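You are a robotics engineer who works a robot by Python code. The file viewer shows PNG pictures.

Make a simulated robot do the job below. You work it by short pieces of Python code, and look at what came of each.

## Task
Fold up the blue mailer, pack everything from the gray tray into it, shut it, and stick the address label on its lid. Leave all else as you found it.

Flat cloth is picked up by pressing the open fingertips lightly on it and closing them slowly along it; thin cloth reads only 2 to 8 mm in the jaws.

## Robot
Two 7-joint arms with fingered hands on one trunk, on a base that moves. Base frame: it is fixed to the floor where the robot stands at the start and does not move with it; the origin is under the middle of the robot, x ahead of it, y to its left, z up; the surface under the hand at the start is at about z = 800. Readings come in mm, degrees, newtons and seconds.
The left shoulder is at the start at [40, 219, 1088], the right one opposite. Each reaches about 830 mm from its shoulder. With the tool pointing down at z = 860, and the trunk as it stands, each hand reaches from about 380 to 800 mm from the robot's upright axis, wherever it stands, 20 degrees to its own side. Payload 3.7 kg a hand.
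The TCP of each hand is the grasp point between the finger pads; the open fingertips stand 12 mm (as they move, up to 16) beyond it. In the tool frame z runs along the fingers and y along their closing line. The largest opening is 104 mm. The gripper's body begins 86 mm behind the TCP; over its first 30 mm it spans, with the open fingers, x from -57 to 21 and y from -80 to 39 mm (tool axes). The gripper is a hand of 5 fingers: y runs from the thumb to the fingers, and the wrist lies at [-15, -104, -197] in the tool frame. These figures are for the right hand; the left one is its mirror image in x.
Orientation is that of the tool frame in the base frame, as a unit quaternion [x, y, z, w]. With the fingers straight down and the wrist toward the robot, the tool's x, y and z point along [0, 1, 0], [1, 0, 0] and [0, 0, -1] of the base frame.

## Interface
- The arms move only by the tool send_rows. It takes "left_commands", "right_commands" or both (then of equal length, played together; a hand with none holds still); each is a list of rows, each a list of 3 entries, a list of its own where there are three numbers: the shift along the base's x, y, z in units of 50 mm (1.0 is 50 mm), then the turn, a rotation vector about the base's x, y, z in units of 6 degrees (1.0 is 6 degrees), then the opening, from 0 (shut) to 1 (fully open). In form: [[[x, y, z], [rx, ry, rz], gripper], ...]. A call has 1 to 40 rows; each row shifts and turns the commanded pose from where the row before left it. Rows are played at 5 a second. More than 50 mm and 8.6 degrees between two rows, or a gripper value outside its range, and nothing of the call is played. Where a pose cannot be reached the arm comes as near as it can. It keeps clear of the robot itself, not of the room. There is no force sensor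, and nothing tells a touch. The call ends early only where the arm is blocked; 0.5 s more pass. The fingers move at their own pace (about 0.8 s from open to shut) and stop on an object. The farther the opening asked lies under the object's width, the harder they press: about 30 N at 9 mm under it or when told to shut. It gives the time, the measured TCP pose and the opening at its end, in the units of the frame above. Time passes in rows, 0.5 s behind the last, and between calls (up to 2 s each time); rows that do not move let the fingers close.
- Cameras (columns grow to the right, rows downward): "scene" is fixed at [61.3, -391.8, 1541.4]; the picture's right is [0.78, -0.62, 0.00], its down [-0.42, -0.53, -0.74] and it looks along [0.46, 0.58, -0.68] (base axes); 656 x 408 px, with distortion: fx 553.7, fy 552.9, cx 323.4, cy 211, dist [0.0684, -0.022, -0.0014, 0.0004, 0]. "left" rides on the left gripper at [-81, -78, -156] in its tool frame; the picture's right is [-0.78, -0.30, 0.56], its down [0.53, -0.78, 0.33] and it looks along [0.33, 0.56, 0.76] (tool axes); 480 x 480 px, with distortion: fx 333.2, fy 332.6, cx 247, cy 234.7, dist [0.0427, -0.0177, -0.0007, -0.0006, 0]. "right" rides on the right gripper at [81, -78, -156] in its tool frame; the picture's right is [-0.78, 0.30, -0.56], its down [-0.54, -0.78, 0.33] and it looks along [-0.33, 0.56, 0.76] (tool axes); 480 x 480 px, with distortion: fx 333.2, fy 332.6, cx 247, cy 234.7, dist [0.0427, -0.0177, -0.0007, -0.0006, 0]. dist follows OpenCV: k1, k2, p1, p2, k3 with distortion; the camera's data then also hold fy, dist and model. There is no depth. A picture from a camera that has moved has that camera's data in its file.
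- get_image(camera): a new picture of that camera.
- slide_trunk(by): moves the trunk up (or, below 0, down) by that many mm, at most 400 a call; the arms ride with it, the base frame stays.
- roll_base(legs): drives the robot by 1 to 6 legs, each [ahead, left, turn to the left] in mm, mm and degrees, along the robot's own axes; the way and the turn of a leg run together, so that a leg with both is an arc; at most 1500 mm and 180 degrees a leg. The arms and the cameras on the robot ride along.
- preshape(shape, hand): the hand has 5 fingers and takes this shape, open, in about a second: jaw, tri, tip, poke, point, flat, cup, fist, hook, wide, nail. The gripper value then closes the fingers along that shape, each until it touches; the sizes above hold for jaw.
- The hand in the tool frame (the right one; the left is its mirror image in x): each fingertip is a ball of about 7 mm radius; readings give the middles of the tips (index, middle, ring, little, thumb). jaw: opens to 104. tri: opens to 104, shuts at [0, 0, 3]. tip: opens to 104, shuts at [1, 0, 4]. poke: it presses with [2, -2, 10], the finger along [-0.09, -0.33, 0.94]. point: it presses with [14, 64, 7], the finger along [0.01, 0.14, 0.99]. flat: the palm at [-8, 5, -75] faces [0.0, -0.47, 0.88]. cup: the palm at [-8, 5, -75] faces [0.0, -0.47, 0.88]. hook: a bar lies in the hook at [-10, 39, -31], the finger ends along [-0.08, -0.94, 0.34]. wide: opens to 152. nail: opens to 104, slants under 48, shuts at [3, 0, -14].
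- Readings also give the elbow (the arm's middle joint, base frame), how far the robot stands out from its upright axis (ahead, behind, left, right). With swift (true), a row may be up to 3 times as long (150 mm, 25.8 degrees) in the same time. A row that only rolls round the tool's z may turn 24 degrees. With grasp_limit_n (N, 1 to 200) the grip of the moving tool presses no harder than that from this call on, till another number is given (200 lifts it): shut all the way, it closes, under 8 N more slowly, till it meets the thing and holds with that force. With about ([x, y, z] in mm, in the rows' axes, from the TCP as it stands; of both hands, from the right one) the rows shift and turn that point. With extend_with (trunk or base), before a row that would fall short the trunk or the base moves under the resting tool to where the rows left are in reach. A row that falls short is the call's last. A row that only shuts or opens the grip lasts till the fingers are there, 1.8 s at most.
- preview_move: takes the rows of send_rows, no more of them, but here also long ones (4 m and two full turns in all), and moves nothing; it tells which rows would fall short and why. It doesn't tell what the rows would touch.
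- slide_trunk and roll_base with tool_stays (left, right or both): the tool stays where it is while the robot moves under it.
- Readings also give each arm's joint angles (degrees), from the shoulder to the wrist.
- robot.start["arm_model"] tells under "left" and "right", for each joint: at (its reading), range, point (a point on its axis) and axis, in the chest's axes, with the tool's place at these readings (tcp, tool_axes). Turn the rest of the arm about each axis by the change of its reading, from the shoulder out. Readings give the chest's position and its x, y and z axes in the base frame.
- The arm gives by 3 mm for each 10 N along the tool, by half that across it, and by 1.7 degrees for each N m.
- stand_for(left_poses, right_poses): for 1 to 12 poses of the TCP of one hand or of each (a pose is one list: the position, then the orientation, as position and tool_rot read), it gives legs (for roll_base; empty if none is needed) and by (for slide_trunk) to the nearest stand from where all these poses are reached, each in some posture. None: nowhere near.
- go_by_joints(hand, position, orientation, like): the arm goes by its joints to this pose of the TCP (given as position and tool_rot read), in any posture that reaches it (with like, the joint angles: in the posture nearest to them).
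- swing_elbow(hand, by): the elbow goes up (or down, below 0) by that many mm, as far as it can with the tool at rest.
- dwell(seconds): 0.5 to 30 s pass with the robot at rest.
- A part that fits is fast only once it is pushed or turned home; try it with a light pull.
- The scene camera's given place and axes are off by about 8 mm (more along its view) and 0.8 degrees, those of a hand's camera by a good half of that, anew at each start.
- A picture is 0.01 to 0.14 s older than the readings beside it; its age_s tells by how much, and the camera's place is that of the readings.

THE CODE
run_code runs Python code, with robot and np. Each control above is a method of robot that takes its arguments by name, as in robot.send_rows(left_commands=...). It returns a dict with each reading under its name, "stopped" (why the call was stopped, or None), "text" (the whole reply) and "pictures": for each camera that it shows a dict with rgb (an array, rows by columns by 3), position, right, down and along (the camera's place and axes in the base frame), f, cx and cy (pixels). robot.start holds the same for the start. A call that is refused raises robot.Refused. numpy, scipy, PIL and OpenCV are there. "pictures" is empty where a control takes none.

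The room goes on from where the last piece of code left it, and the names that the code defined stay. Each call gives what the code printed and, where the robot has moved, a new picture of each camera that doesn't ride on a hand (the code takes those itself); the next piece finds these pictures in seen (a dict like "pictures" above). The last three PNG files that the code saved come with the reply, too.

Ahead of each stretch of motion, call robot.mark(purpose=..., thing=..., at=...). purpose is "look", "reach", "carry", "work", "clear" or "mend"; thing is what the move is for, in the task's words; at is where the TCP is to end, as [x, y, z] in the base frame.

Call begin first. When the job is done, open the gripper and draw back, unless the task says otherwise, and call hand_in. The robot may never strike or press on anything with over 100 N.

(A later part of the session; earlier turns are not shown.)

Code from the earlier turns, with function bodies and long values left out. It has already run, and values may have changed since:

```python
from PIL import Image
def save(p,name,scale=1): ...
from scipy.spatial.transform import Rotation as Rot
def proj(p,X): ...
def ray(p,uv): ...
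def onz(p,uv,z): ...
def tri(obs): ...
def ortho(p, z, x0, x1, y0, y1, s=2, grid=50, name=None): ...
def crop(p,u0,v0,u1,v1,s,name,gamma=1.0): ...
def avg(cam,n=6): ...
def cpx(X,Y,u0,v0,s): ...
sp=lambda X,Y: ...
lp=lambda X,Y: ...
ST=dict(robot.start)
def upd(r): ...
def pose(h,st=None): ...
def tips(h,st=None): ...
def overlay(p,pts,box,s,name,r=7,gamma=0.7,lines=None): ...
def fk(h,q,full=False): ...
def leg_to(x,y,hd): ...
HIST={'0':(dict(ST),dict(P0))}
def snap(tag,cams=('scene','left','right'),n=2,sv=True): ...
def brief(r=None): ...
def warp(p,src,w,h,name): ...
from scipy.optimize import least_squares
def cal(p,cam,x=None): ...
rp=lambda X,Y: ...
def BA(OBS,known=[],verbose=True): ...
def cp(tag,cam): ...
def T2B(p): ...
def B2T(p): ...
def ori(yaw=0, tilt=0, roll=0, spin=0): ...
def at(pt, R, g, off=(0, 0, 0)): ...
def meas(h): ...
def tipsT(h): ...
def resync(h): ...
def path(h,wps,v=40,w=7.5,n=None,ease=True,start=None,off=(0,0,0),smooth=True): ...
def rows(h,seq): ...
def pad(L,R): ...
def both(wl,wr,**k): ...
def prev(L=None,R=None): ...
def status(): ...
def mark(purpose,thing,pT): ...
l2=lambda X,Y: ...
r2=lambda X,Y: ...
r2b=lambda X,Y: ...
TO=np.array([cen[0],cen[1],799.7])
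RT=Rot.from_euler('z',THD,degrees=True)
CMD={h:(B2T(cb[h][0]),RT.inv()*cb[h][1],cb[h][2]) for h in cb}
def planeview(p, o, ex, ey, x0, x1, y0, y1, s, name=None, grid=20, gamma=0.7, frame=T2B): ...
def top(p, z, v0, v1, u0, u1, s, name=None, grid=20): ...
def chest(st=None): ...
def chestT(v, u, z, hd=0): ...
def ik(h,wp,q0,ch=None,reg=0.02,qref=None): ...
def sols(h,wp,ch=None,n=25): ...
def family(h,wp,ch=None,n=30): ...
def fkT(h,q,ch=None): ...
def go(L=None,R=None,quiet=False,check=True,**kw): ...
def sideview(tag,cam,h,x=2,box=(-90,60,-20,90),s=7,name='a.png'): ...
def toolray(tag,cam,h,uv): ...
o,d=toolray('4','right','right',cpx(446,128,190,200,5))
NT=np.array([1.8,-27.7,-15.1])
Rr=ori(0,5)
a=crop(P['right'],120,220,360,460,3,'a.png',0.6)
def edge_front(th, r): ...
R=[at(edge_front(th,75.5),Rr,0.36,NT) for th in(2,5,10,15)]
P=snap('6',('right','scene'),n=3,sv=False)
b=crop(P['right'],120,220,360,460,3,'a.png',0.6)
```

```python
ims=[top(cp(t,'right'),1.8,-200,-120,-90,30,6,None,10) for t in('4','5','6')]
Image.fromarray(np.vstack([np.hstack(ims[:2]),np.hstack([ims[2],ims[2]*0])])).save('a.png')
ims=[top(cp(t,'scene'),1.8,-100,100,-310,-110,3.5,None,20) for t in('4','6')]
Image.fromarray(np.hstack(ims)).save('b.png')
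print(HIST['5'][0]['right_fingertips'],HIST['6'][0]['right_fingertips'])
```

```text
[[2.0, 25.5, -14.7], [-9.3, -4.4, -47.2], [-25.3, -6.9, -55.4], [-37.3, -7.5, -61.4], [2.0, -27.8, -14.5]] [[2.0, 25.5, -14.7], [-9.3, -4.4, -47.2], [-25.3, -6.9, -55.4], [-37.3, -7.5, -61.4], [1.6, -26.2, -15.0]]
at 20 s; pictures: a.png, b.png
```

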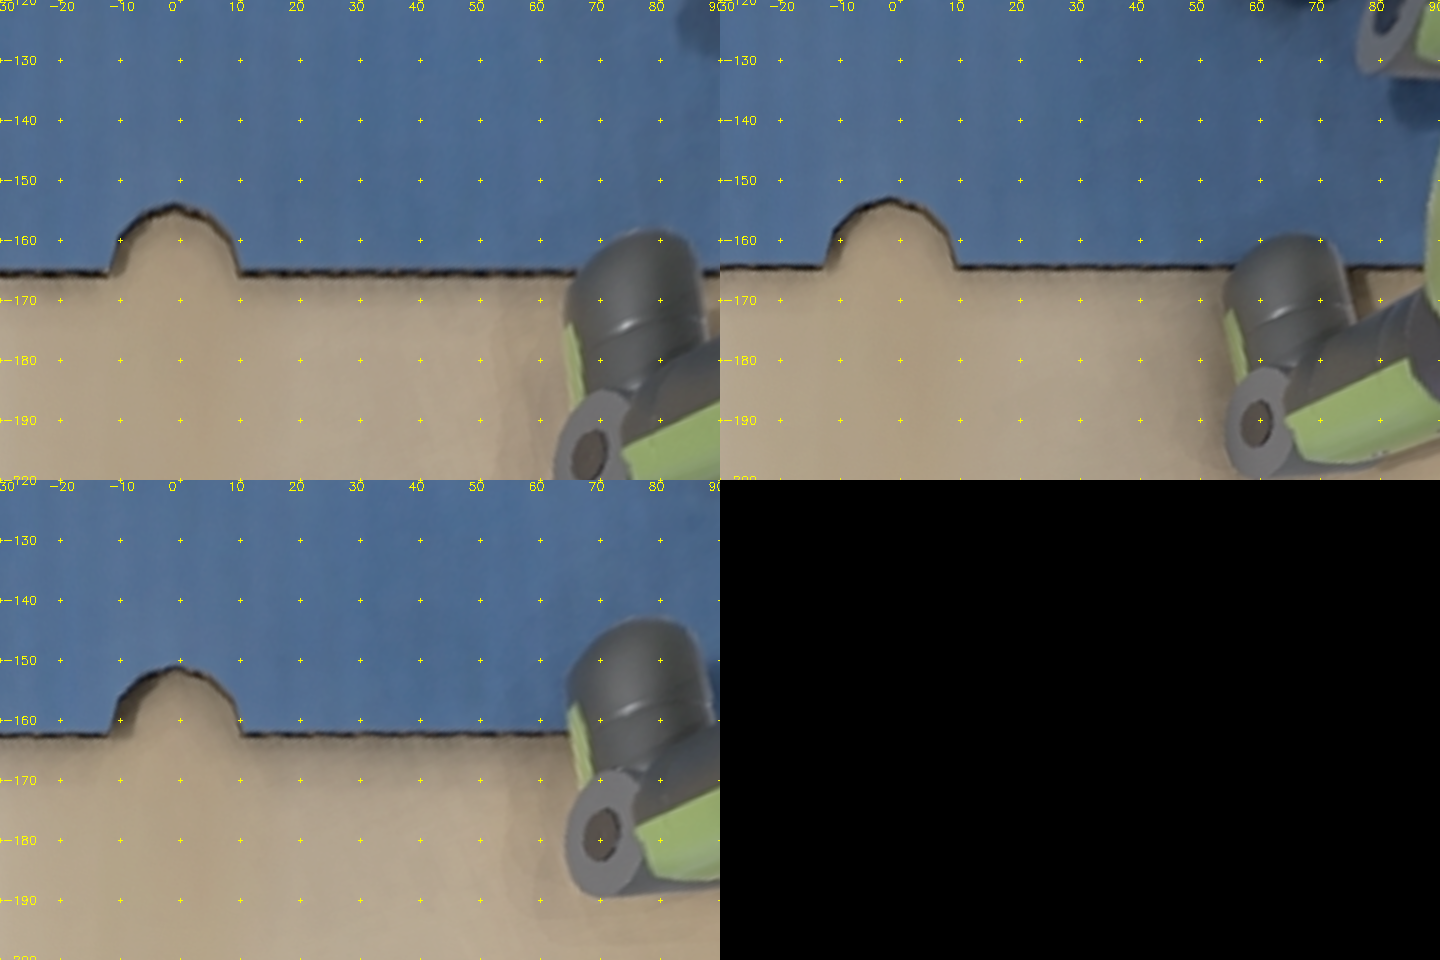

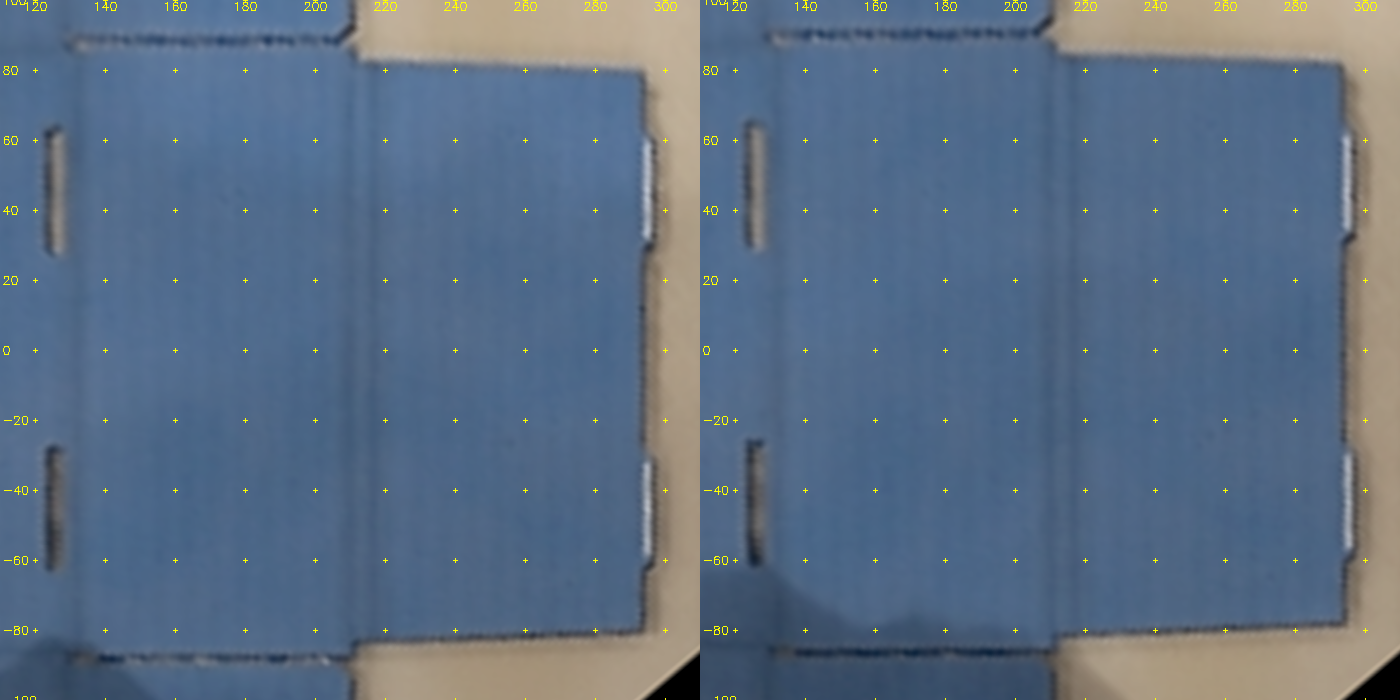

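```python
# flat coordinates (v,u); mid-plane at z=1
def mir(P): return [(a,-b) for a,b in P]
earF=[(-89,129.5),(-89,206),(-92,210),(-146,210),(-158.3,185.5),(-162,129.5)]
flap=[(166,120.5),(168,131),(173,141),(186,157),(202,169),(220,180),(238.5,190),(301.5,190),(325,120.5)]
inner=[(-83,216.5),(-79.6,293),(-62,293),(-60,296.5),(-31,296.5),(-29,293),(29,293),(31,296.5),(60,296.5),(62,293),(79.6,293),(83,216.5)]
PAN={ # name:(parent,hinge point,axis,outline)
'base':(None,None,None,[(-85.5,-132.5),(85.5,-132.5),(85.5,132.5),(-85.5,132.5)]),
'front':('base',(-85.5,0),(0,1),[(-85.5,-129.5),(-163.5,-129.5),(-163.5,-11.5),(-156,-8),(-152.5,0),(-156,8),(-163.5,11.5),(-163.5,129.5),(-85.5,129.5)]),
'back':('base',(85.5,0),(0,-1),[(85.5,-129.5),(163.5,-129.5),(163.5,129.5),(85.5,129.5)]),
'lid':('back',(163.5,0),(0,-1),[(163.5,-120.5),(331,-120.5),(331,120.5),(163.5,120.5)]),
'tuck':('lid',(331,0),(0,-1),[(331,-116),(388,-116),(400,-111),(404.5,-100),(404.5,100),(400,111),(388,116),(331,116)]),
'flL':('lid',(0,120.5),(1,0),flap),'flR':('lid',(0,-120.5),(-1,0),mir(flap)),
'eFL':('front',(0,129.5),(1,0),earF),'eFR':('front',(0,-129.5),(-1,0),mir(earF)),
'eBL':('back',(0,129.5),(1,0),[(-a,b) for a,b in earF]),'eBR':('back',(0,-129.5),(-1,0),[(-a,-b) for a,b in earF]),
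'sL':('base',(0,132.5),(1,0),[(-86.5,132.5),(-86.5,210),(86.5,210),(86.5,132.5)]),'sR':('base',(0,-132.5),(-1,0),mir([(-86.5,132.5),(-86.5,210),(86.5,210),(86.5,132.5)])),
'tL':('sL',(0,210),(1,0),[(-83,210),(-83,216.5),(83,216.5),(83,210)]),'tR':('sR',(0,-210),(-1,0),mir([(-83,210),(-83,216.5),(83,216.5),(83,210)])),
'iL':('tL',(0,216.5),(1,0),inner),'iR':('tR',(0,-216.5),(-1,0),mir(inner))}
M={k:0.0 for k in PAN if k!='base'}; M.update(dv=0.,du=0.,yaw=0.)
def pT(name,m=None):
    m=m or M; par,hp,ax,_=PAN[name]
    if par is None:
        return Rot.from_euler('z',m['yaw'],degrees=True).as_matrix(),np.array([m['dv'],m['du'],0.])
    R,t=pT(par,m); Ri=Rot.from_rotvec(np.radians(m[name])*np.array([*ax,0.])).as_matrix(); p=np.array([*hp,1.])
    return R@Ri,t+R@(p-Ri@p)
def mp(name,v,u,w=0,m=None,**kw):
    mm=dict(m or M); mm.update(kw); R,t=pT(name,mm); return R@np.array([v,u,1.+w])+t
def mlines(m=None,names=None):
    L=[]
    for k in (names or PAN):
        R,t=pT(k,m or M); o=np.array(PAN[k][3]+[PAN[k][3][0]],float); d=[]
        for a,b in zip(o[:-1],o[1:]): d+=list(np.linspace(a,b,6)[:-1])
        d=np.array(d+[o[-1]]); L.append(T2B(np.c_[d,np.full(len(d),1.0)]@R.T+t))
    for sv in(-1,1):
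        for su in(-1,1): L.append(T2B([mp('base',sv*a,su*b,1,m) for a,b in[(28,123.5),(63,123.5),(63,128),(28,128),(28,123.5)]]))
    return L
def show(tag,cam,box=None,s=2,name=None,m=None,names=None,pts=[],gamma=0.65):
    p=cp(tag,cam); box=box or (0,0,p['rgb'].shape[1],p['rgb'].shape[0])
    return overlay(p,pts,box,s,name or cam+'.png',gamma=gamma,lines=mlines(m,names))
def fit(tag,obs,free,prior=None,setM=True):
    # obs: (cam,panel,v,u,pixel)
    x0=np.array([M[k] for k in free]); cams={o[0]:cp(tag,o[0]) for o in obs}
    def res(x):
        m=dict(M); m.update(zip(free,x)); r=[]
        for c,pn,v,u,uv in obs: r+=list(proj(cams[c],T2B(mp(pn,v,u,0.5,m)))[0]-uv)
        return np.r_[r,(x-x0)*0.005]
    s=least_squares(res,x0); m=dict(zip(free,s.x))
    print({k:round(float(v),1) for k,v in m.items()},'res',np.round(np.linalg.norm(s.fun[:2*len(obs)].reshape(-1,2),axis=1),1))
    if setM: M.update(m)
M.update(dv=1.2,yaw=0.25)
show('6','scene',(60,120,420,408),4,'a.png'); show('6','right',None,2.5,'b.png'); show('3','right',None,2.5,'c.png',m={k:0 for k in M});
```

```text
at 20 s; pictures: a.png, b.png, c.png
```

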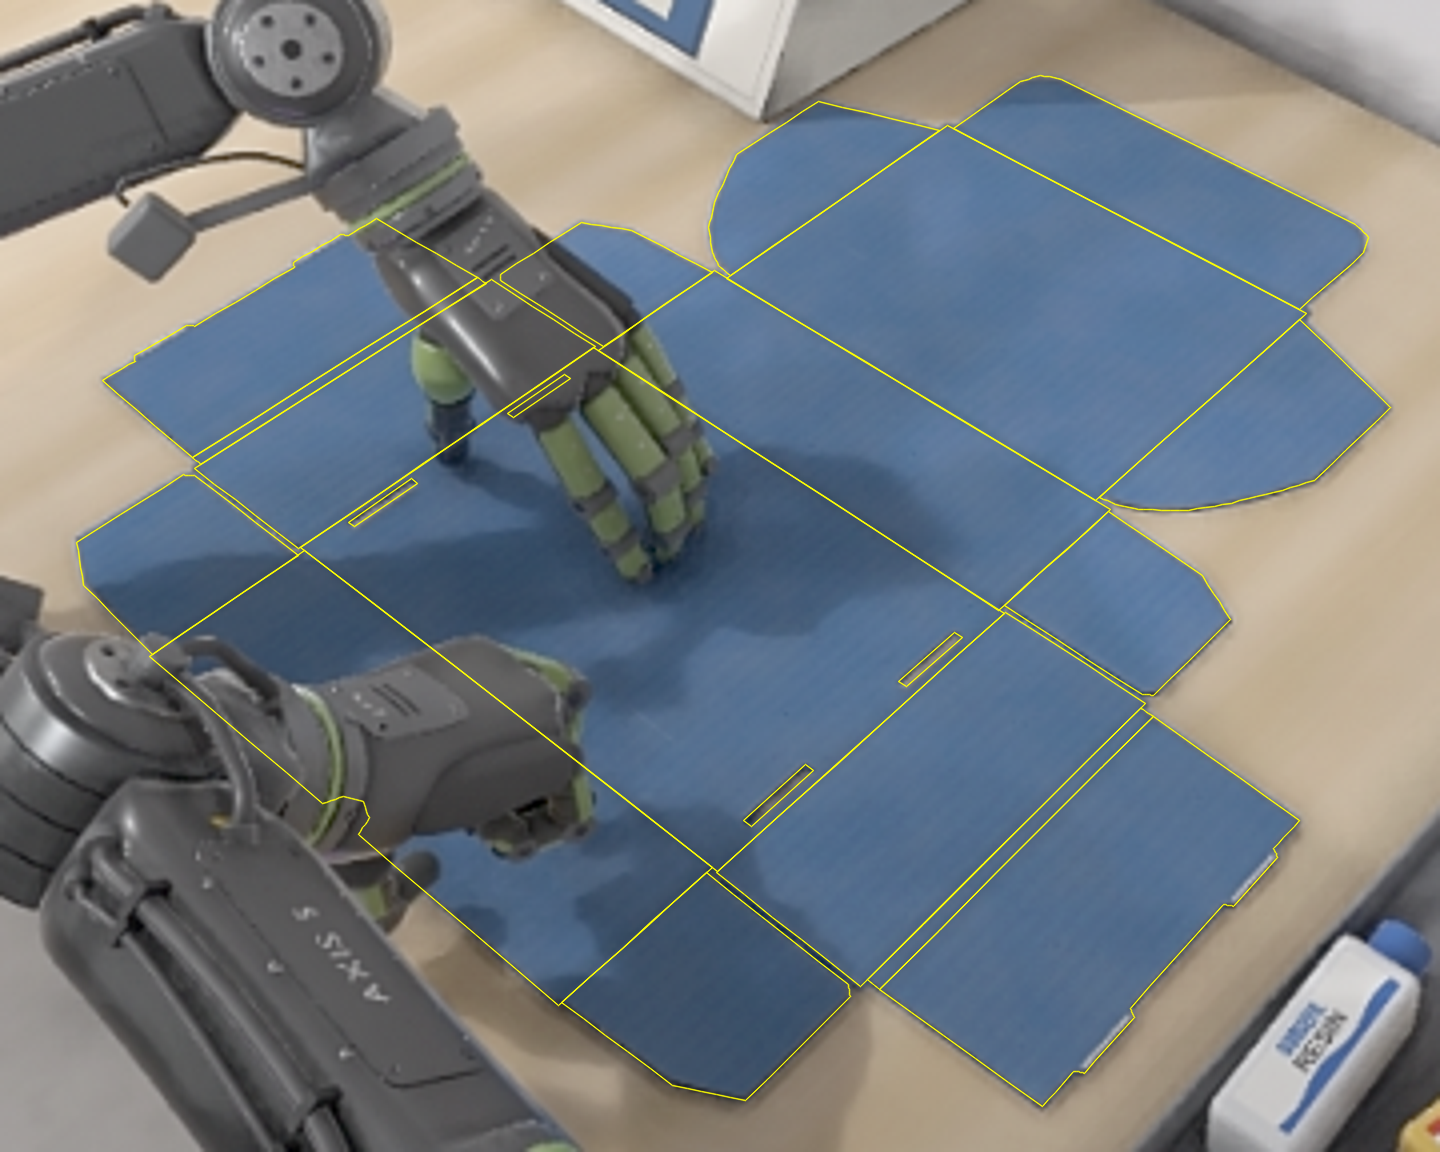

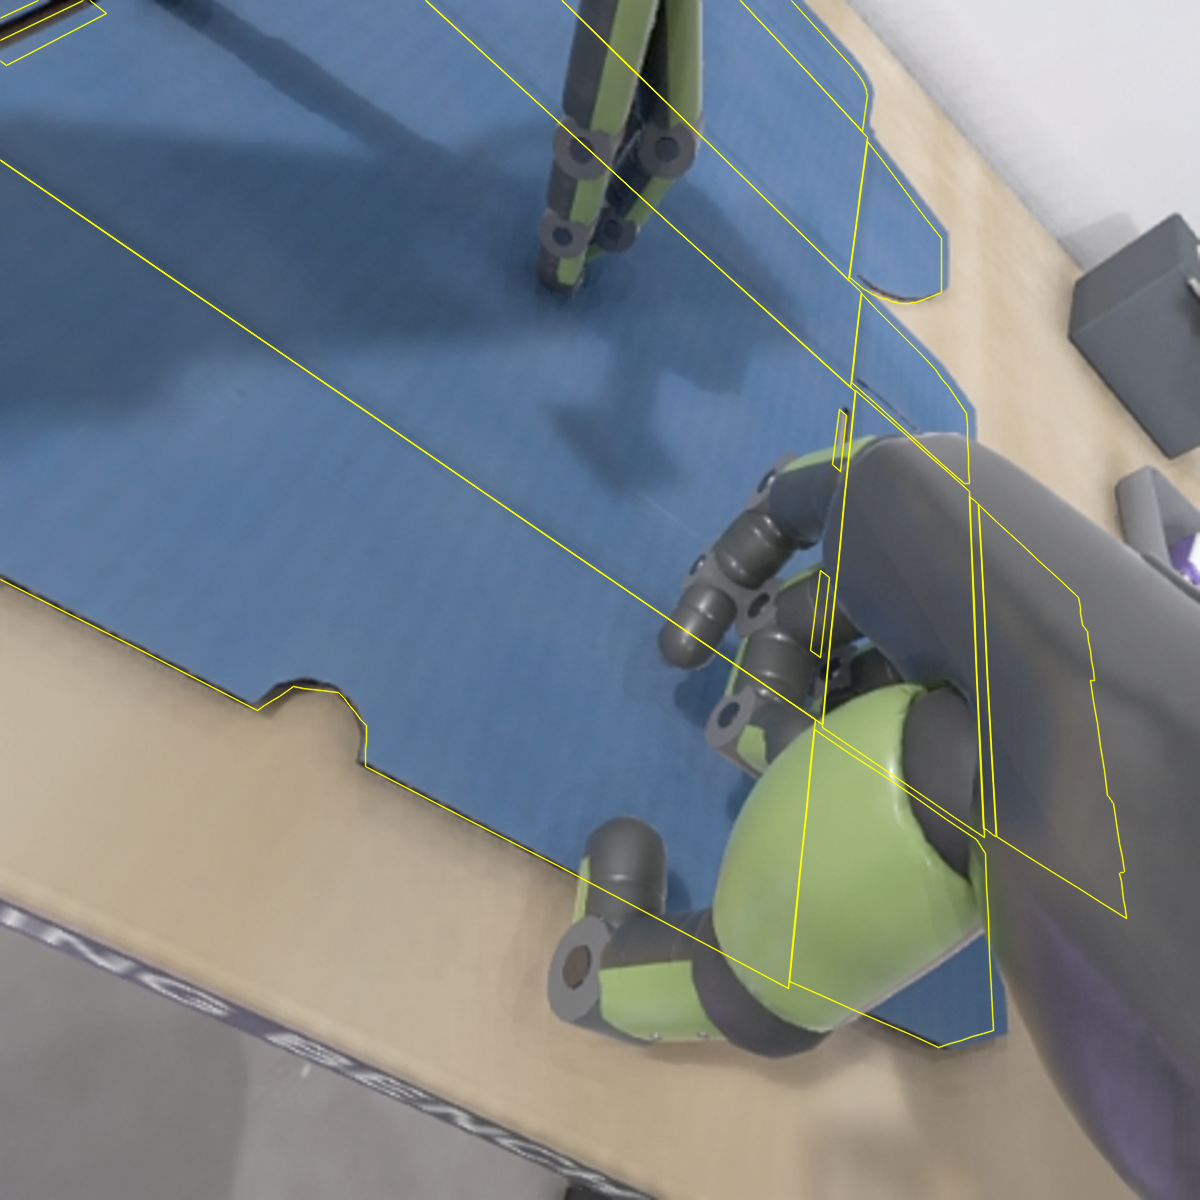

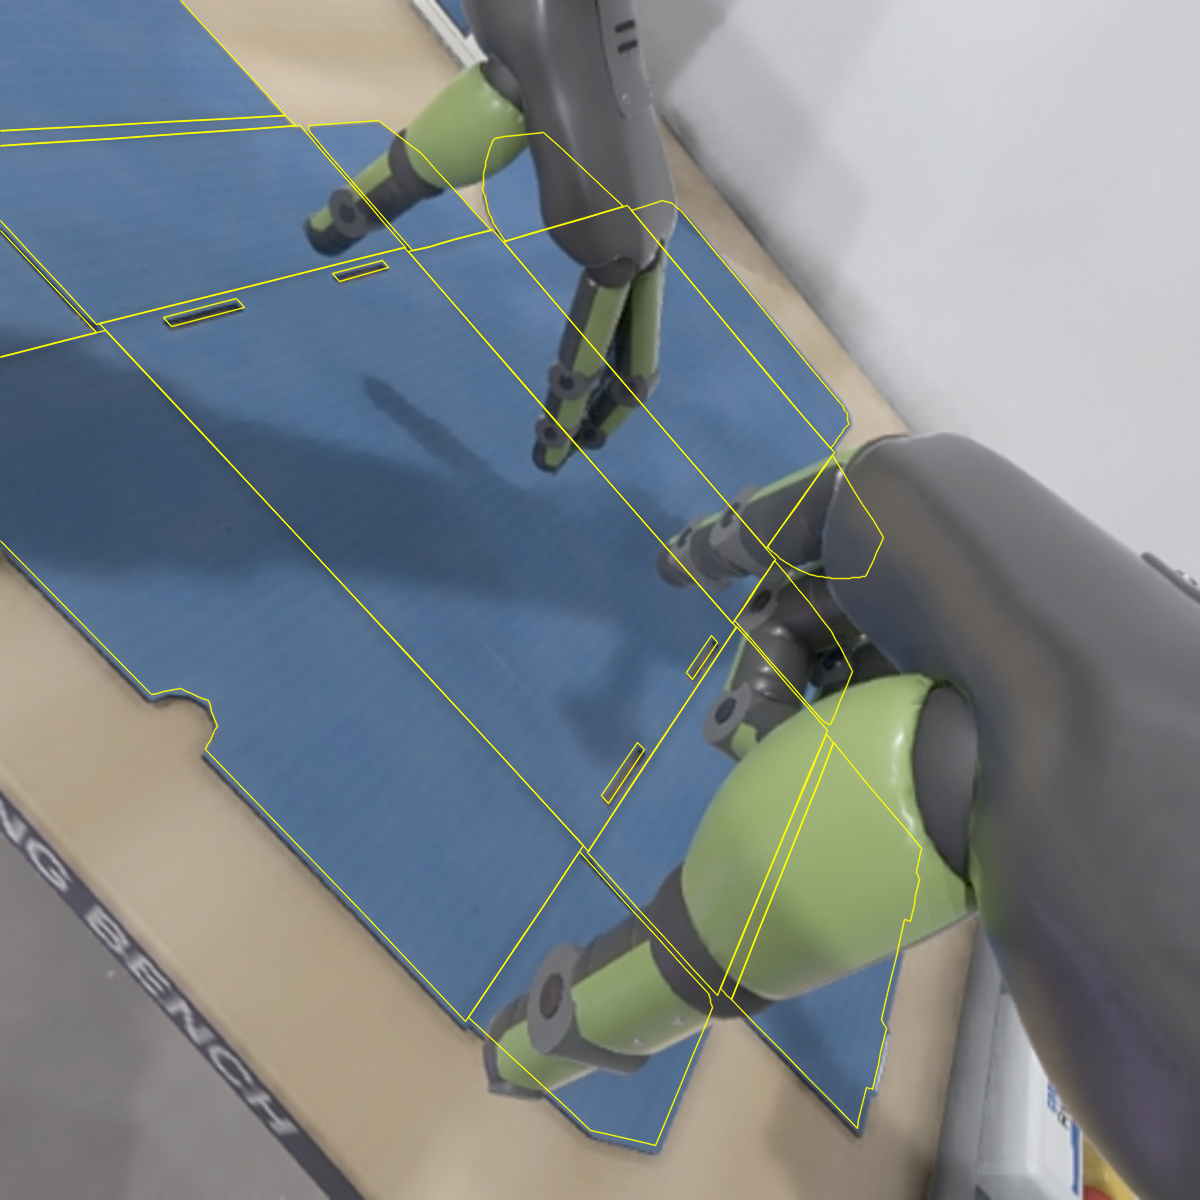

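```python
def go(L=None,R=None,quiet=False,check=True,**kw):
    L,R=pad(L,R); n=len(L or R); ok=True
    for i in range(0,n,40):
        k={}
        if L: k['left_commands']=rows('left',L[i:i+40])
        if R: k['right_commands']=rows('right',R[i:i+40])
        if check:
            t=robot.preview_move(**k)['text']
            if 'every row is in reach' not in t: print('NOT RUN:',t); return False
        r=upd(robot.send_rows(**k,**kw))
        if L: CMD['left']=L[i:i+40][-1]
        if R: CMD['right']=R[i:i+40][-1]
        extra=[l for l in r['text'].split('\n') if not l.startswith(('time_s','left_','right_','trunk travel','robot x','stands out','chest ','left joints allow','right joints allow'))]
        if extra: print('MSG',extra)
        if r['stopped'] or any('short' in l for l in extra):
            ok=False; break
    if not quiet: status()
    return ok
mark('mend','blue mailer front wall',[-140,-60,0])
R=path('right',[at((-178,-60,16),Rr,0.36,NT),at((-178,-60,6.5),Rr,0.36,NT)],v=10,off=NT)
R+=path('right',[at((-166,-60,6.5),Rr,0.36,NT)],v=4,off=NT,ease=False,start=R[-1])
L=path('left',[at((0,64,7.5),ori(-85),1)],n=2)
go(L,R)
P=snap('7',('right',),n=3,sv=False)
R=[at(p,Rr,0.36,NT) for p in[(-165.6,-60,8.5),(-165.2,-60,11),(-164.8,-60,14)]]; go(None,R)
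P=snap('8',('right',),n=3,sv=False)
ims=[crop(HIST[t][1]['right'],100,240,320,420,3.3,'a.png',0.6) for t in('7','8')]
Image.fromarray(np.hstack(ims)).save('a.png')
```

```text
t 21.8 stopped None base [-251.6, 122.8, 10.9] chest z 1086.4
left T [-1.2 60.8 14. ] dev [-1.2 -3.2  6.5] rot [-1.2 -0.4  0. ] w 103.9 q [63, 16, -47, 59, 80, -80, -55]
    idx [-1.   2.4 12.1] mid [15.9  2.8 10.3] thumb [ -6.4 120.1  11. ] tool [-4.9, 58.2, 3.1] [0.0, -59.5, 1.8]
right T [-138.8  -61.7   -3.2] dev [-1.7  0.1  2.9] rot [0.2 0.2 0.3] w 37.3 q [62, 32, -81, 121, 24, -91, 82]
    idx [-114.6  -59.6   13.6] mid [-147.1  -71.2   43.4] thumb [-167.   -61.5    9.3] tool [2.0, 25.5, -14.7] [0.4, -27.1, -14.8]
t 22.9 stopped None base [-251.6, 122.8, 10.9] chest z 1085.8
left T [ 0.1 59.8 13.7] dev [ 0.1 -4.2  6.2] rot [-1.1 -0.3  0. ] w 103.9 q [63, 16, -47, 59, 80, -80, -55]
    idx [ 0.3  1.4 11.7] mid [16.5  1.8 10.2] thumb [ -5.6 119.2  10.6] tool [-4.9, 58.2, 3.1] [-0.5, -59.7, 2.0]
right T [-136.5  -62.1    0.6] dev [-0.6 -0.3 -0.8] rot [0.2 0.  0.3] w 37.4 q [63, 32, -81, 122, 26, -91, 82]
    idx [-112.4  -60.1   17.5] mid [-145.   -71.6   47.2] thumb [-165.3  -60.    11.7] tool [2.0, 25.5, -14.7] [2.3, -27.7, -13.6]
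at 23 s; pictures: scene, a.png
```

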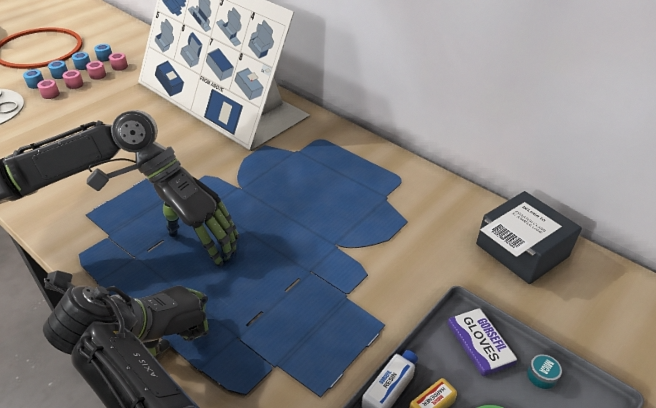

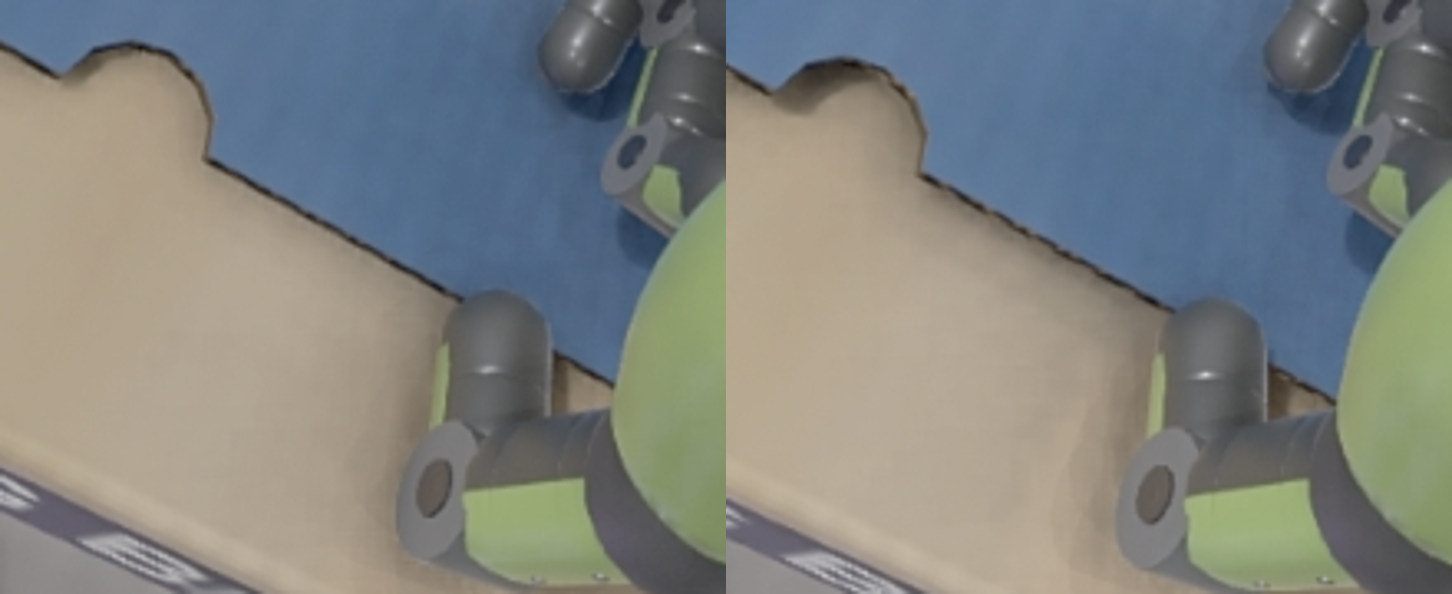

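```python
mark('work','blue mailer front wall',[-115,-60,45])
def edge_front(th,r,cv=-82): 
    t=np.radians(th); return np.array([cv-r*np.cos(t)-5,-60,1+r*np.sin(t)+6.3])
R=[at(edge_front(th,r),Rr,0.36,NT) for th,r in[(8,77.3),(12,77),(17,76.6),(22,76.2),(28,75.8),(34,75.4),(40,75)]]; go(None,R)
P=snap('9',n=3)
```

```text
t 24.6 stopped None base [-251.6, 122.9, 10.9] chest z 1086.9
left T [ 0.4 60.1 13.5] dev [ 0.4 -3.9  6. ] rot [-1.1 -0.3  0. ] w 103.9 q [63, 16, -47, 59, 80, -80, -55]
    idx [ 0.6  1.6 11.5] mid [16.7  2.  10. ] thumb [ -5.3 119.5  10.4] tool [-4.9, 58.2, 3.1] [-0.5, -59.7, 2.0]
right T [-116.2  -61.8   43.3] dev [-0.6  0.   0.4] rot [0.2 0.  0.2] w 37.1 q [68, 31, -76, 120, 32, -94, 78]
    idx [-92.1 -59.7  60.2] mid [-124.6  -71.2   89.9] thumb [-144.1  -60.1   56. ] tool [2.0, 25.5, -14.7] [1.8, -26.7, -15.1]
at 25 s; pictures: scene, scene.png, left.png, right.png
```

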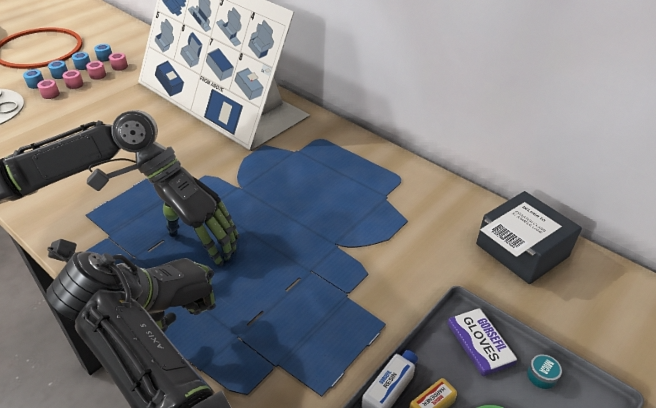

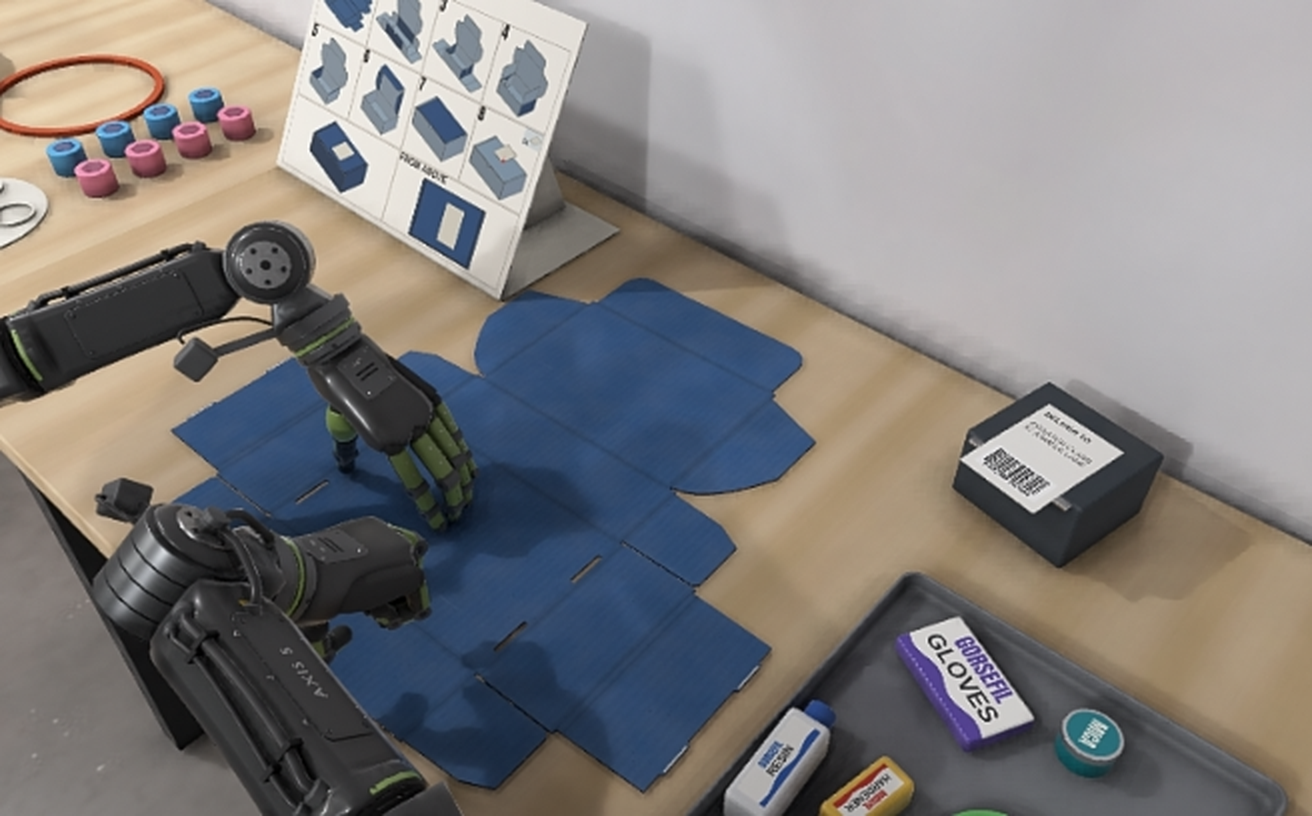

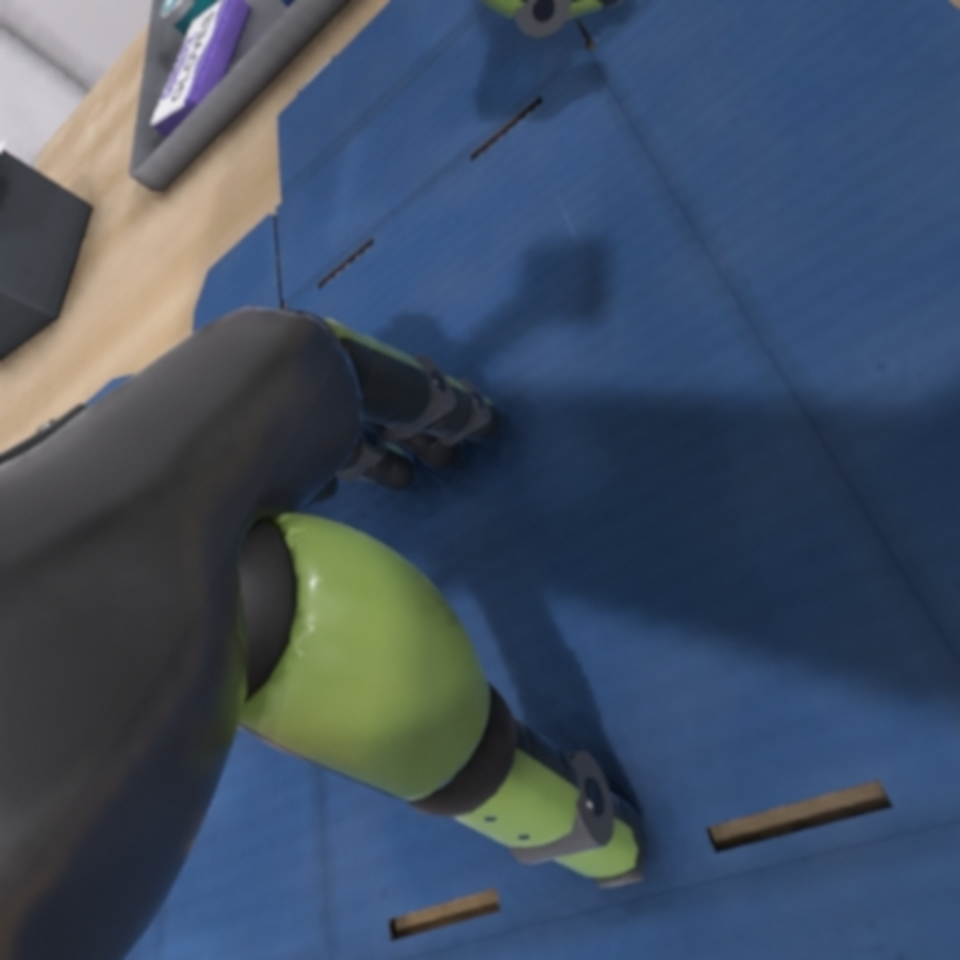

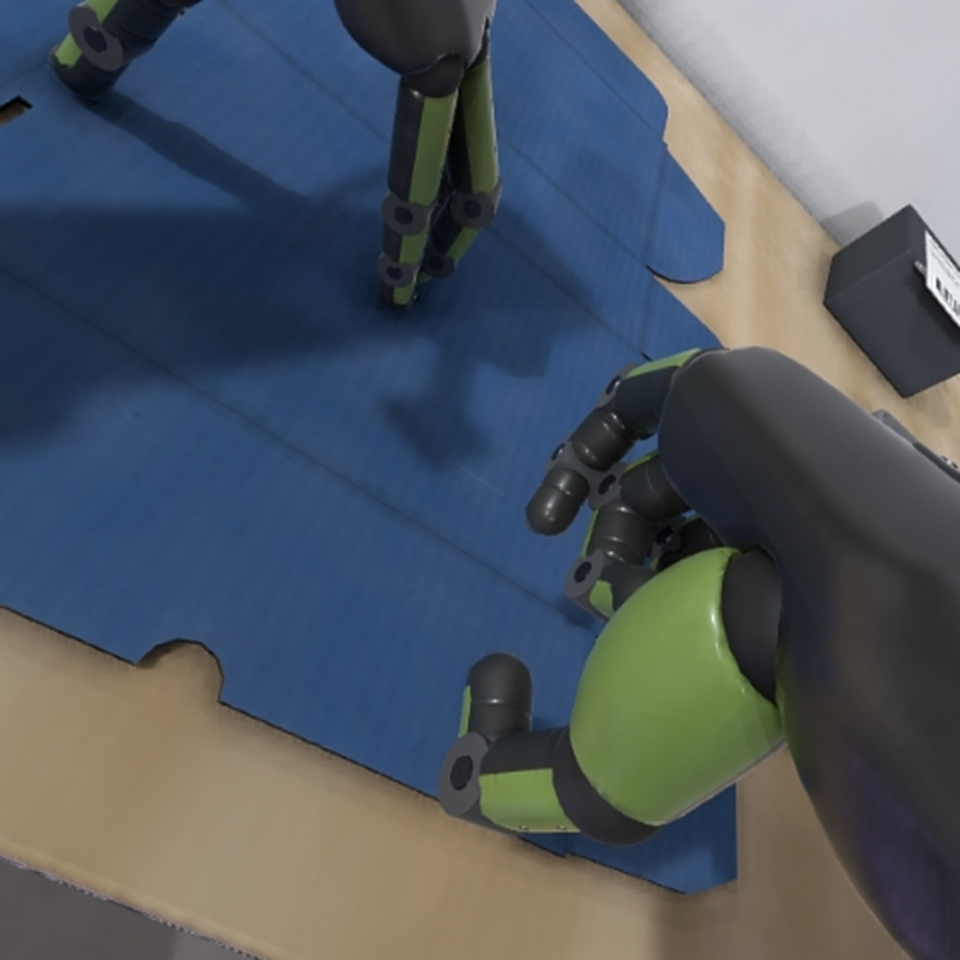

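```python
def roll(dv=0,du=0,dh=0,stay=None):
    x,y,h=ST['robot x, y, heading']; d=RT.apply([dv,du,0]); old={k:meas(k) for k in CMD}
    kw={'tool_stays':stay} if stay else {}
    r=upd(robot.roll_base(legs=[leg_to(x+d[0],y+d[1],h+dh)],**kw))
    x2,y2,h2=ST['robot x, y, heading']; Rz=Rot.from_euler('z',h2-h,degrees=True); a=B2T([x,y,TO[2]]); b=B2T([x2,y2,TO[2]])
    for k in CMD:
        if stay not in(k,'both'): CMD[k]=(b+Rz.apply(CMD[k][0]-a),Rz*CMD[k][1],CMD[k][2])
    extra=[l for l in r['text'].split('\n') if not l.startswith(('time_s','left_','right_','trunk travel','robot x','stands out','chest ','left joints allow','right joints allow'))]
    if extra: print('MSG',extra)
    status(); print('robot in T',np.round(b,1))
mark('carry','blue mailer',[-160,60,13])
roll(-160,0,0)
P=snap('10',n=3,sv=False)
M.update(dv=-157,yaw=0.3)
show('10','scene');show('10','left');show('10','right');
```

```text
t 26.6 stopped None base [-408.1, 92.2, 10.6] chest z 1086.9
left T [-159.6   59.4   13. ] dev [-0.5 -4.4  5.5] rot [-1.2 -0.2 -0.3] w 103.7 q [63, 16, -47, 59, 81, -80, -56]
    idx [-160.     0.9   11.1] mid [-147.1    2.4   10.5] thumb [-165.5  118.9   10.5] tool [-4.9, 58.2, 3.1] [-1.2, -59.9, 1.3]
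right T [-275.4  -64.3   44.9] dev [ 0.  -2.9  2. ] rot [ 0.3 -0.1  0.3] w 37.1 q [68, 31, -76, 120, 32, -93, 78]
    idx [-251.3  -62.4   61.8] mid [-283.9  -73.8   91.5] thumb [-303.3  -62.6   57.6] tool [2.0, 25.5, -14.7] [1.8, -26.7, -15.1]
robot in T [-744.6   10.6    0. ]
at 27 s; pictures: scene, scene.png, left.png, right.png
```

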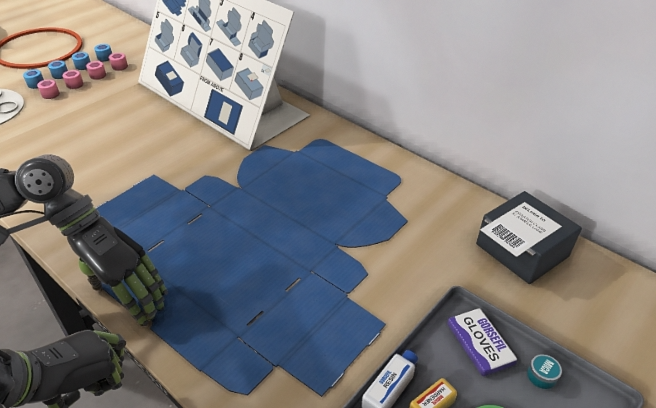

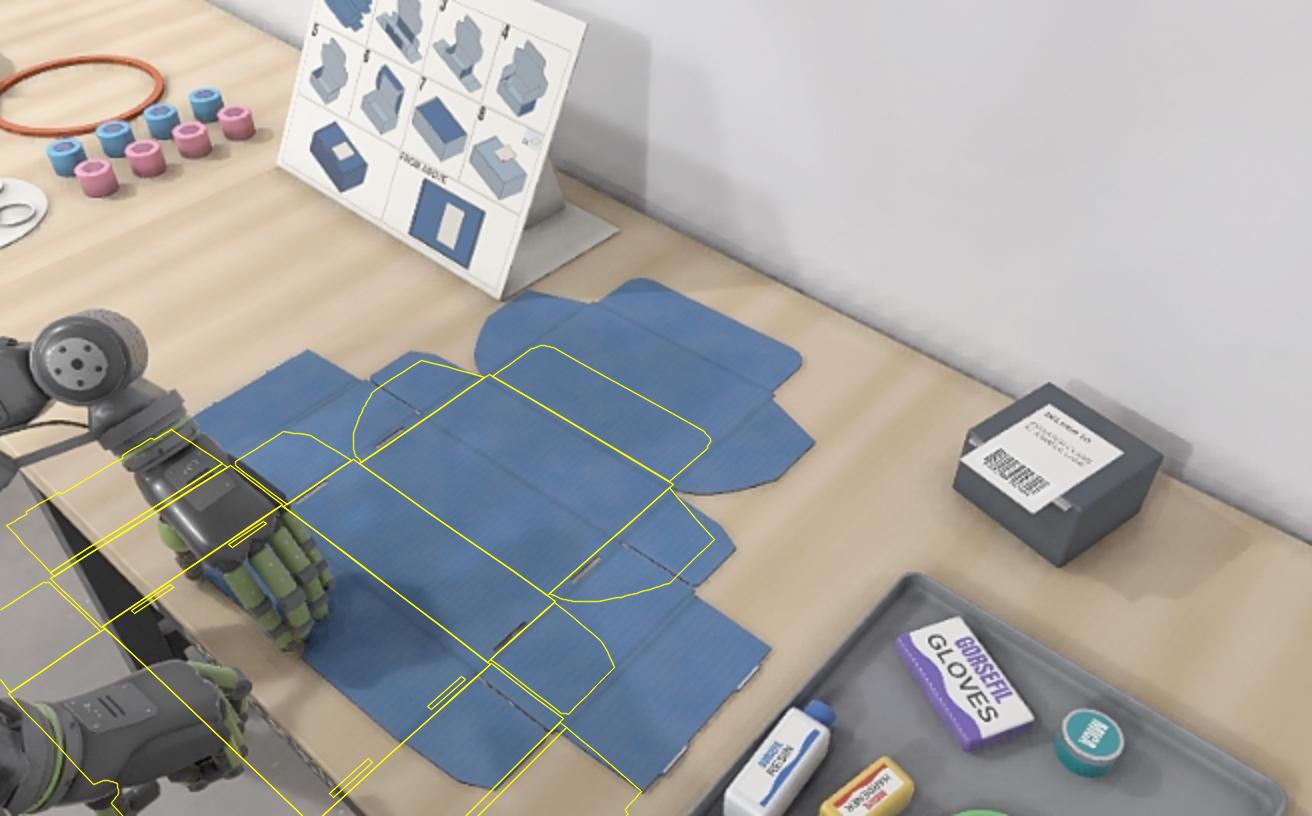

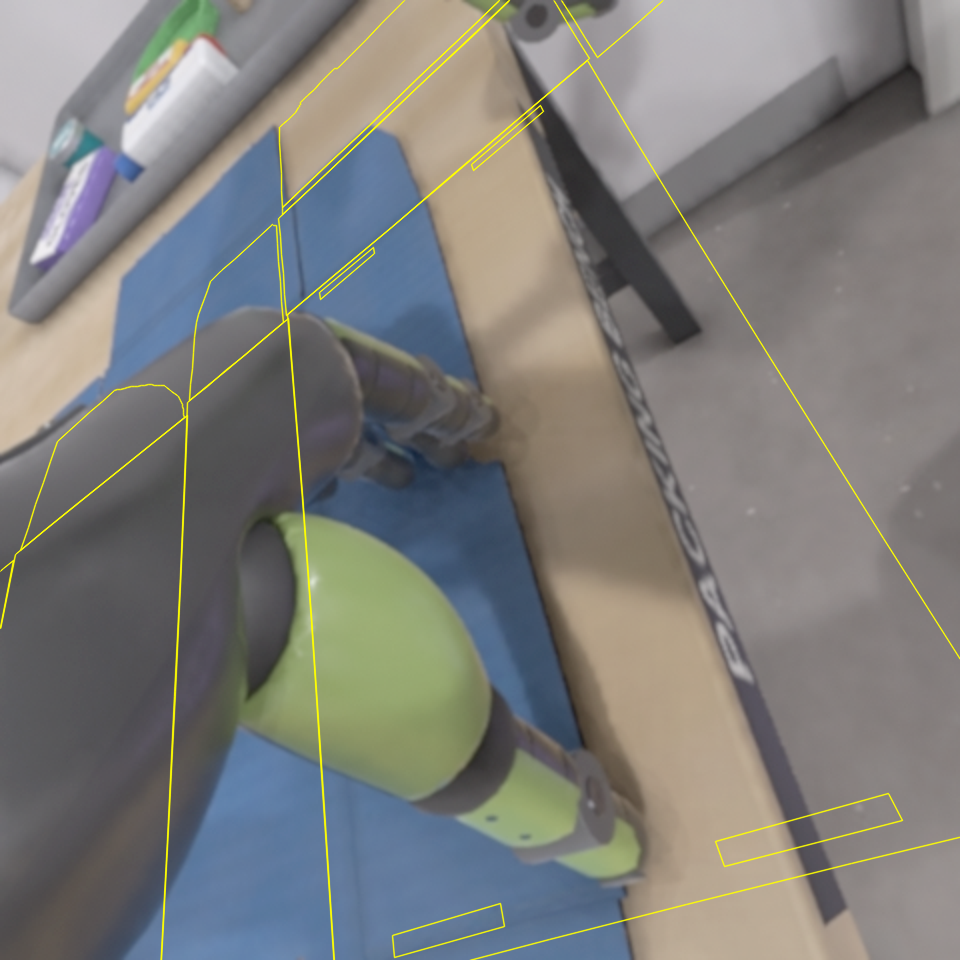

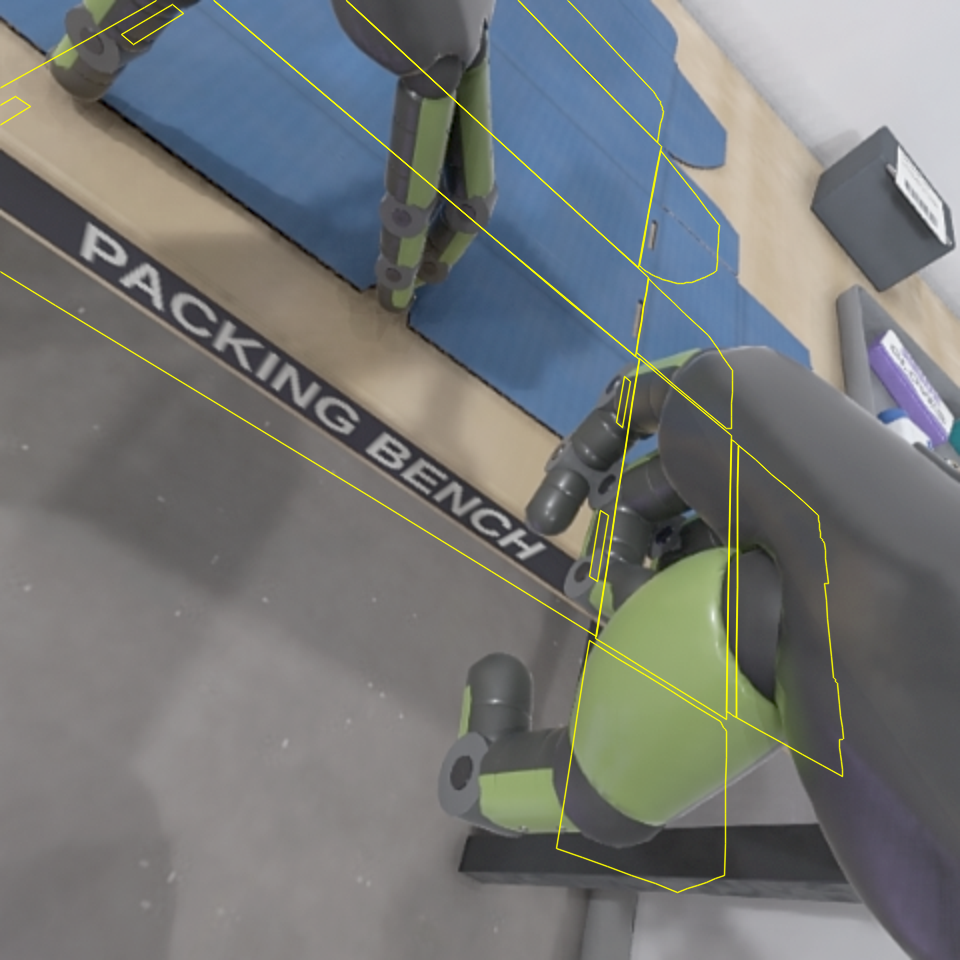

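```python
M.update(dv=3,yaw=0.3)
fit('10',[('scene','iR',79.6,-293,lp(770,650)),('scene','iR',-79.6,-293,lp(643,792)),('scene','iL',79.6,293,lp(308,350)),('scene','flR',301.5,-190,lp(816,443)),('scene','flL',301.5,190,lp(531,292))],['dv','du','yaw'])
mark('mend','blue mailer',[60,0,40])
resync('right')
JI=np.array([-4.9,58.2,3.1]); JM=np.array([10.8,58.9,4.3])
L=path('left',[at((-158,75,45),ori(-75),1),at((-75,215,70),ori(-10,-5),1)],v=45)
R=path('right',[at((-70,-235,70),ori(0,-5),0.36)],v=45,n=len(L))
go(L,R); roll(110,0,0)
P=snap('11',n=2,sv=False); show('11','scene');show('11','left');show('11','right');
```

```text
{'dv': 1.4, 'du': -1.4, 'yaw': 0.3} res [0.4 0.6 0.5 0.2 1.2]
t 29.5 stopped None base [-408.2, 92.1, 10.6] chest z 1087.8
left T [-75.2 209.3  73.7] dev [-0.2 -5.7  3.7] rot [ 0.  -1.1 -0.1] w 103.9 q [68, 27, -45, 66, 46, -78, 16]
    idx [-19.1 194.3  66.6] mid [-15.5 209.6  65.7] thumb [-134.3  218.6   76.5] tool [-4.9, 58.2, 3.1] [-1.2, -59.9, 1.3]
right T [ -71.2 -236.2   70.1] dev [-1.2 -1.2  0.1] rot [ 0.1 -0.   0.1] w 37.1 q [78, 30, -67, 60, 58, -70, 27]
    idx [ -44.5 -234.2   82.5] mid [ -71.5 -245.6  117.5] thumb [ -96.5 -234.5   87.5] tool [2.0, 25.5, -14.7] [1.8, -26.7, -15.1]
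t 31.4 stopped None base [-298.2, 116.3, 10.7] chest z 1086.9
left T [ 34.  208.2  75.9] dev [-3.3 -8.5  5.9] rot [ 0.2 -1.2 -0.3] w 103.9 q [68, 27, -46, 66, 46, -78, 16]
    idx [ 90.1 193.2  68.8] mid [ 93.7 208.5  68. ] thumb [-25.1 217.6  78.6] tool [-4.9, 58.2, 3.1] [-1.2, -59.9, 1.3]
right T [  38.8 -235.6   69. ] dev [-4.3 -2.4 -1. ] rot [ 0.  -0.1 -0.1] w 37.1 q [78, 30, -67, 60, 58, -70, 27]
    idx [  65.4 -233.6   81.5] mid [  38.4 -245.   116.4] thumb [  13.5 -233.8   86.3] tool [2.0, 25.5, -14.7] [1.8, -26.7, -15.1]
robot in T [-632.1   11.1    0. ]
at 31 s; pictures: scene, scene.png, left.png, right.png
```

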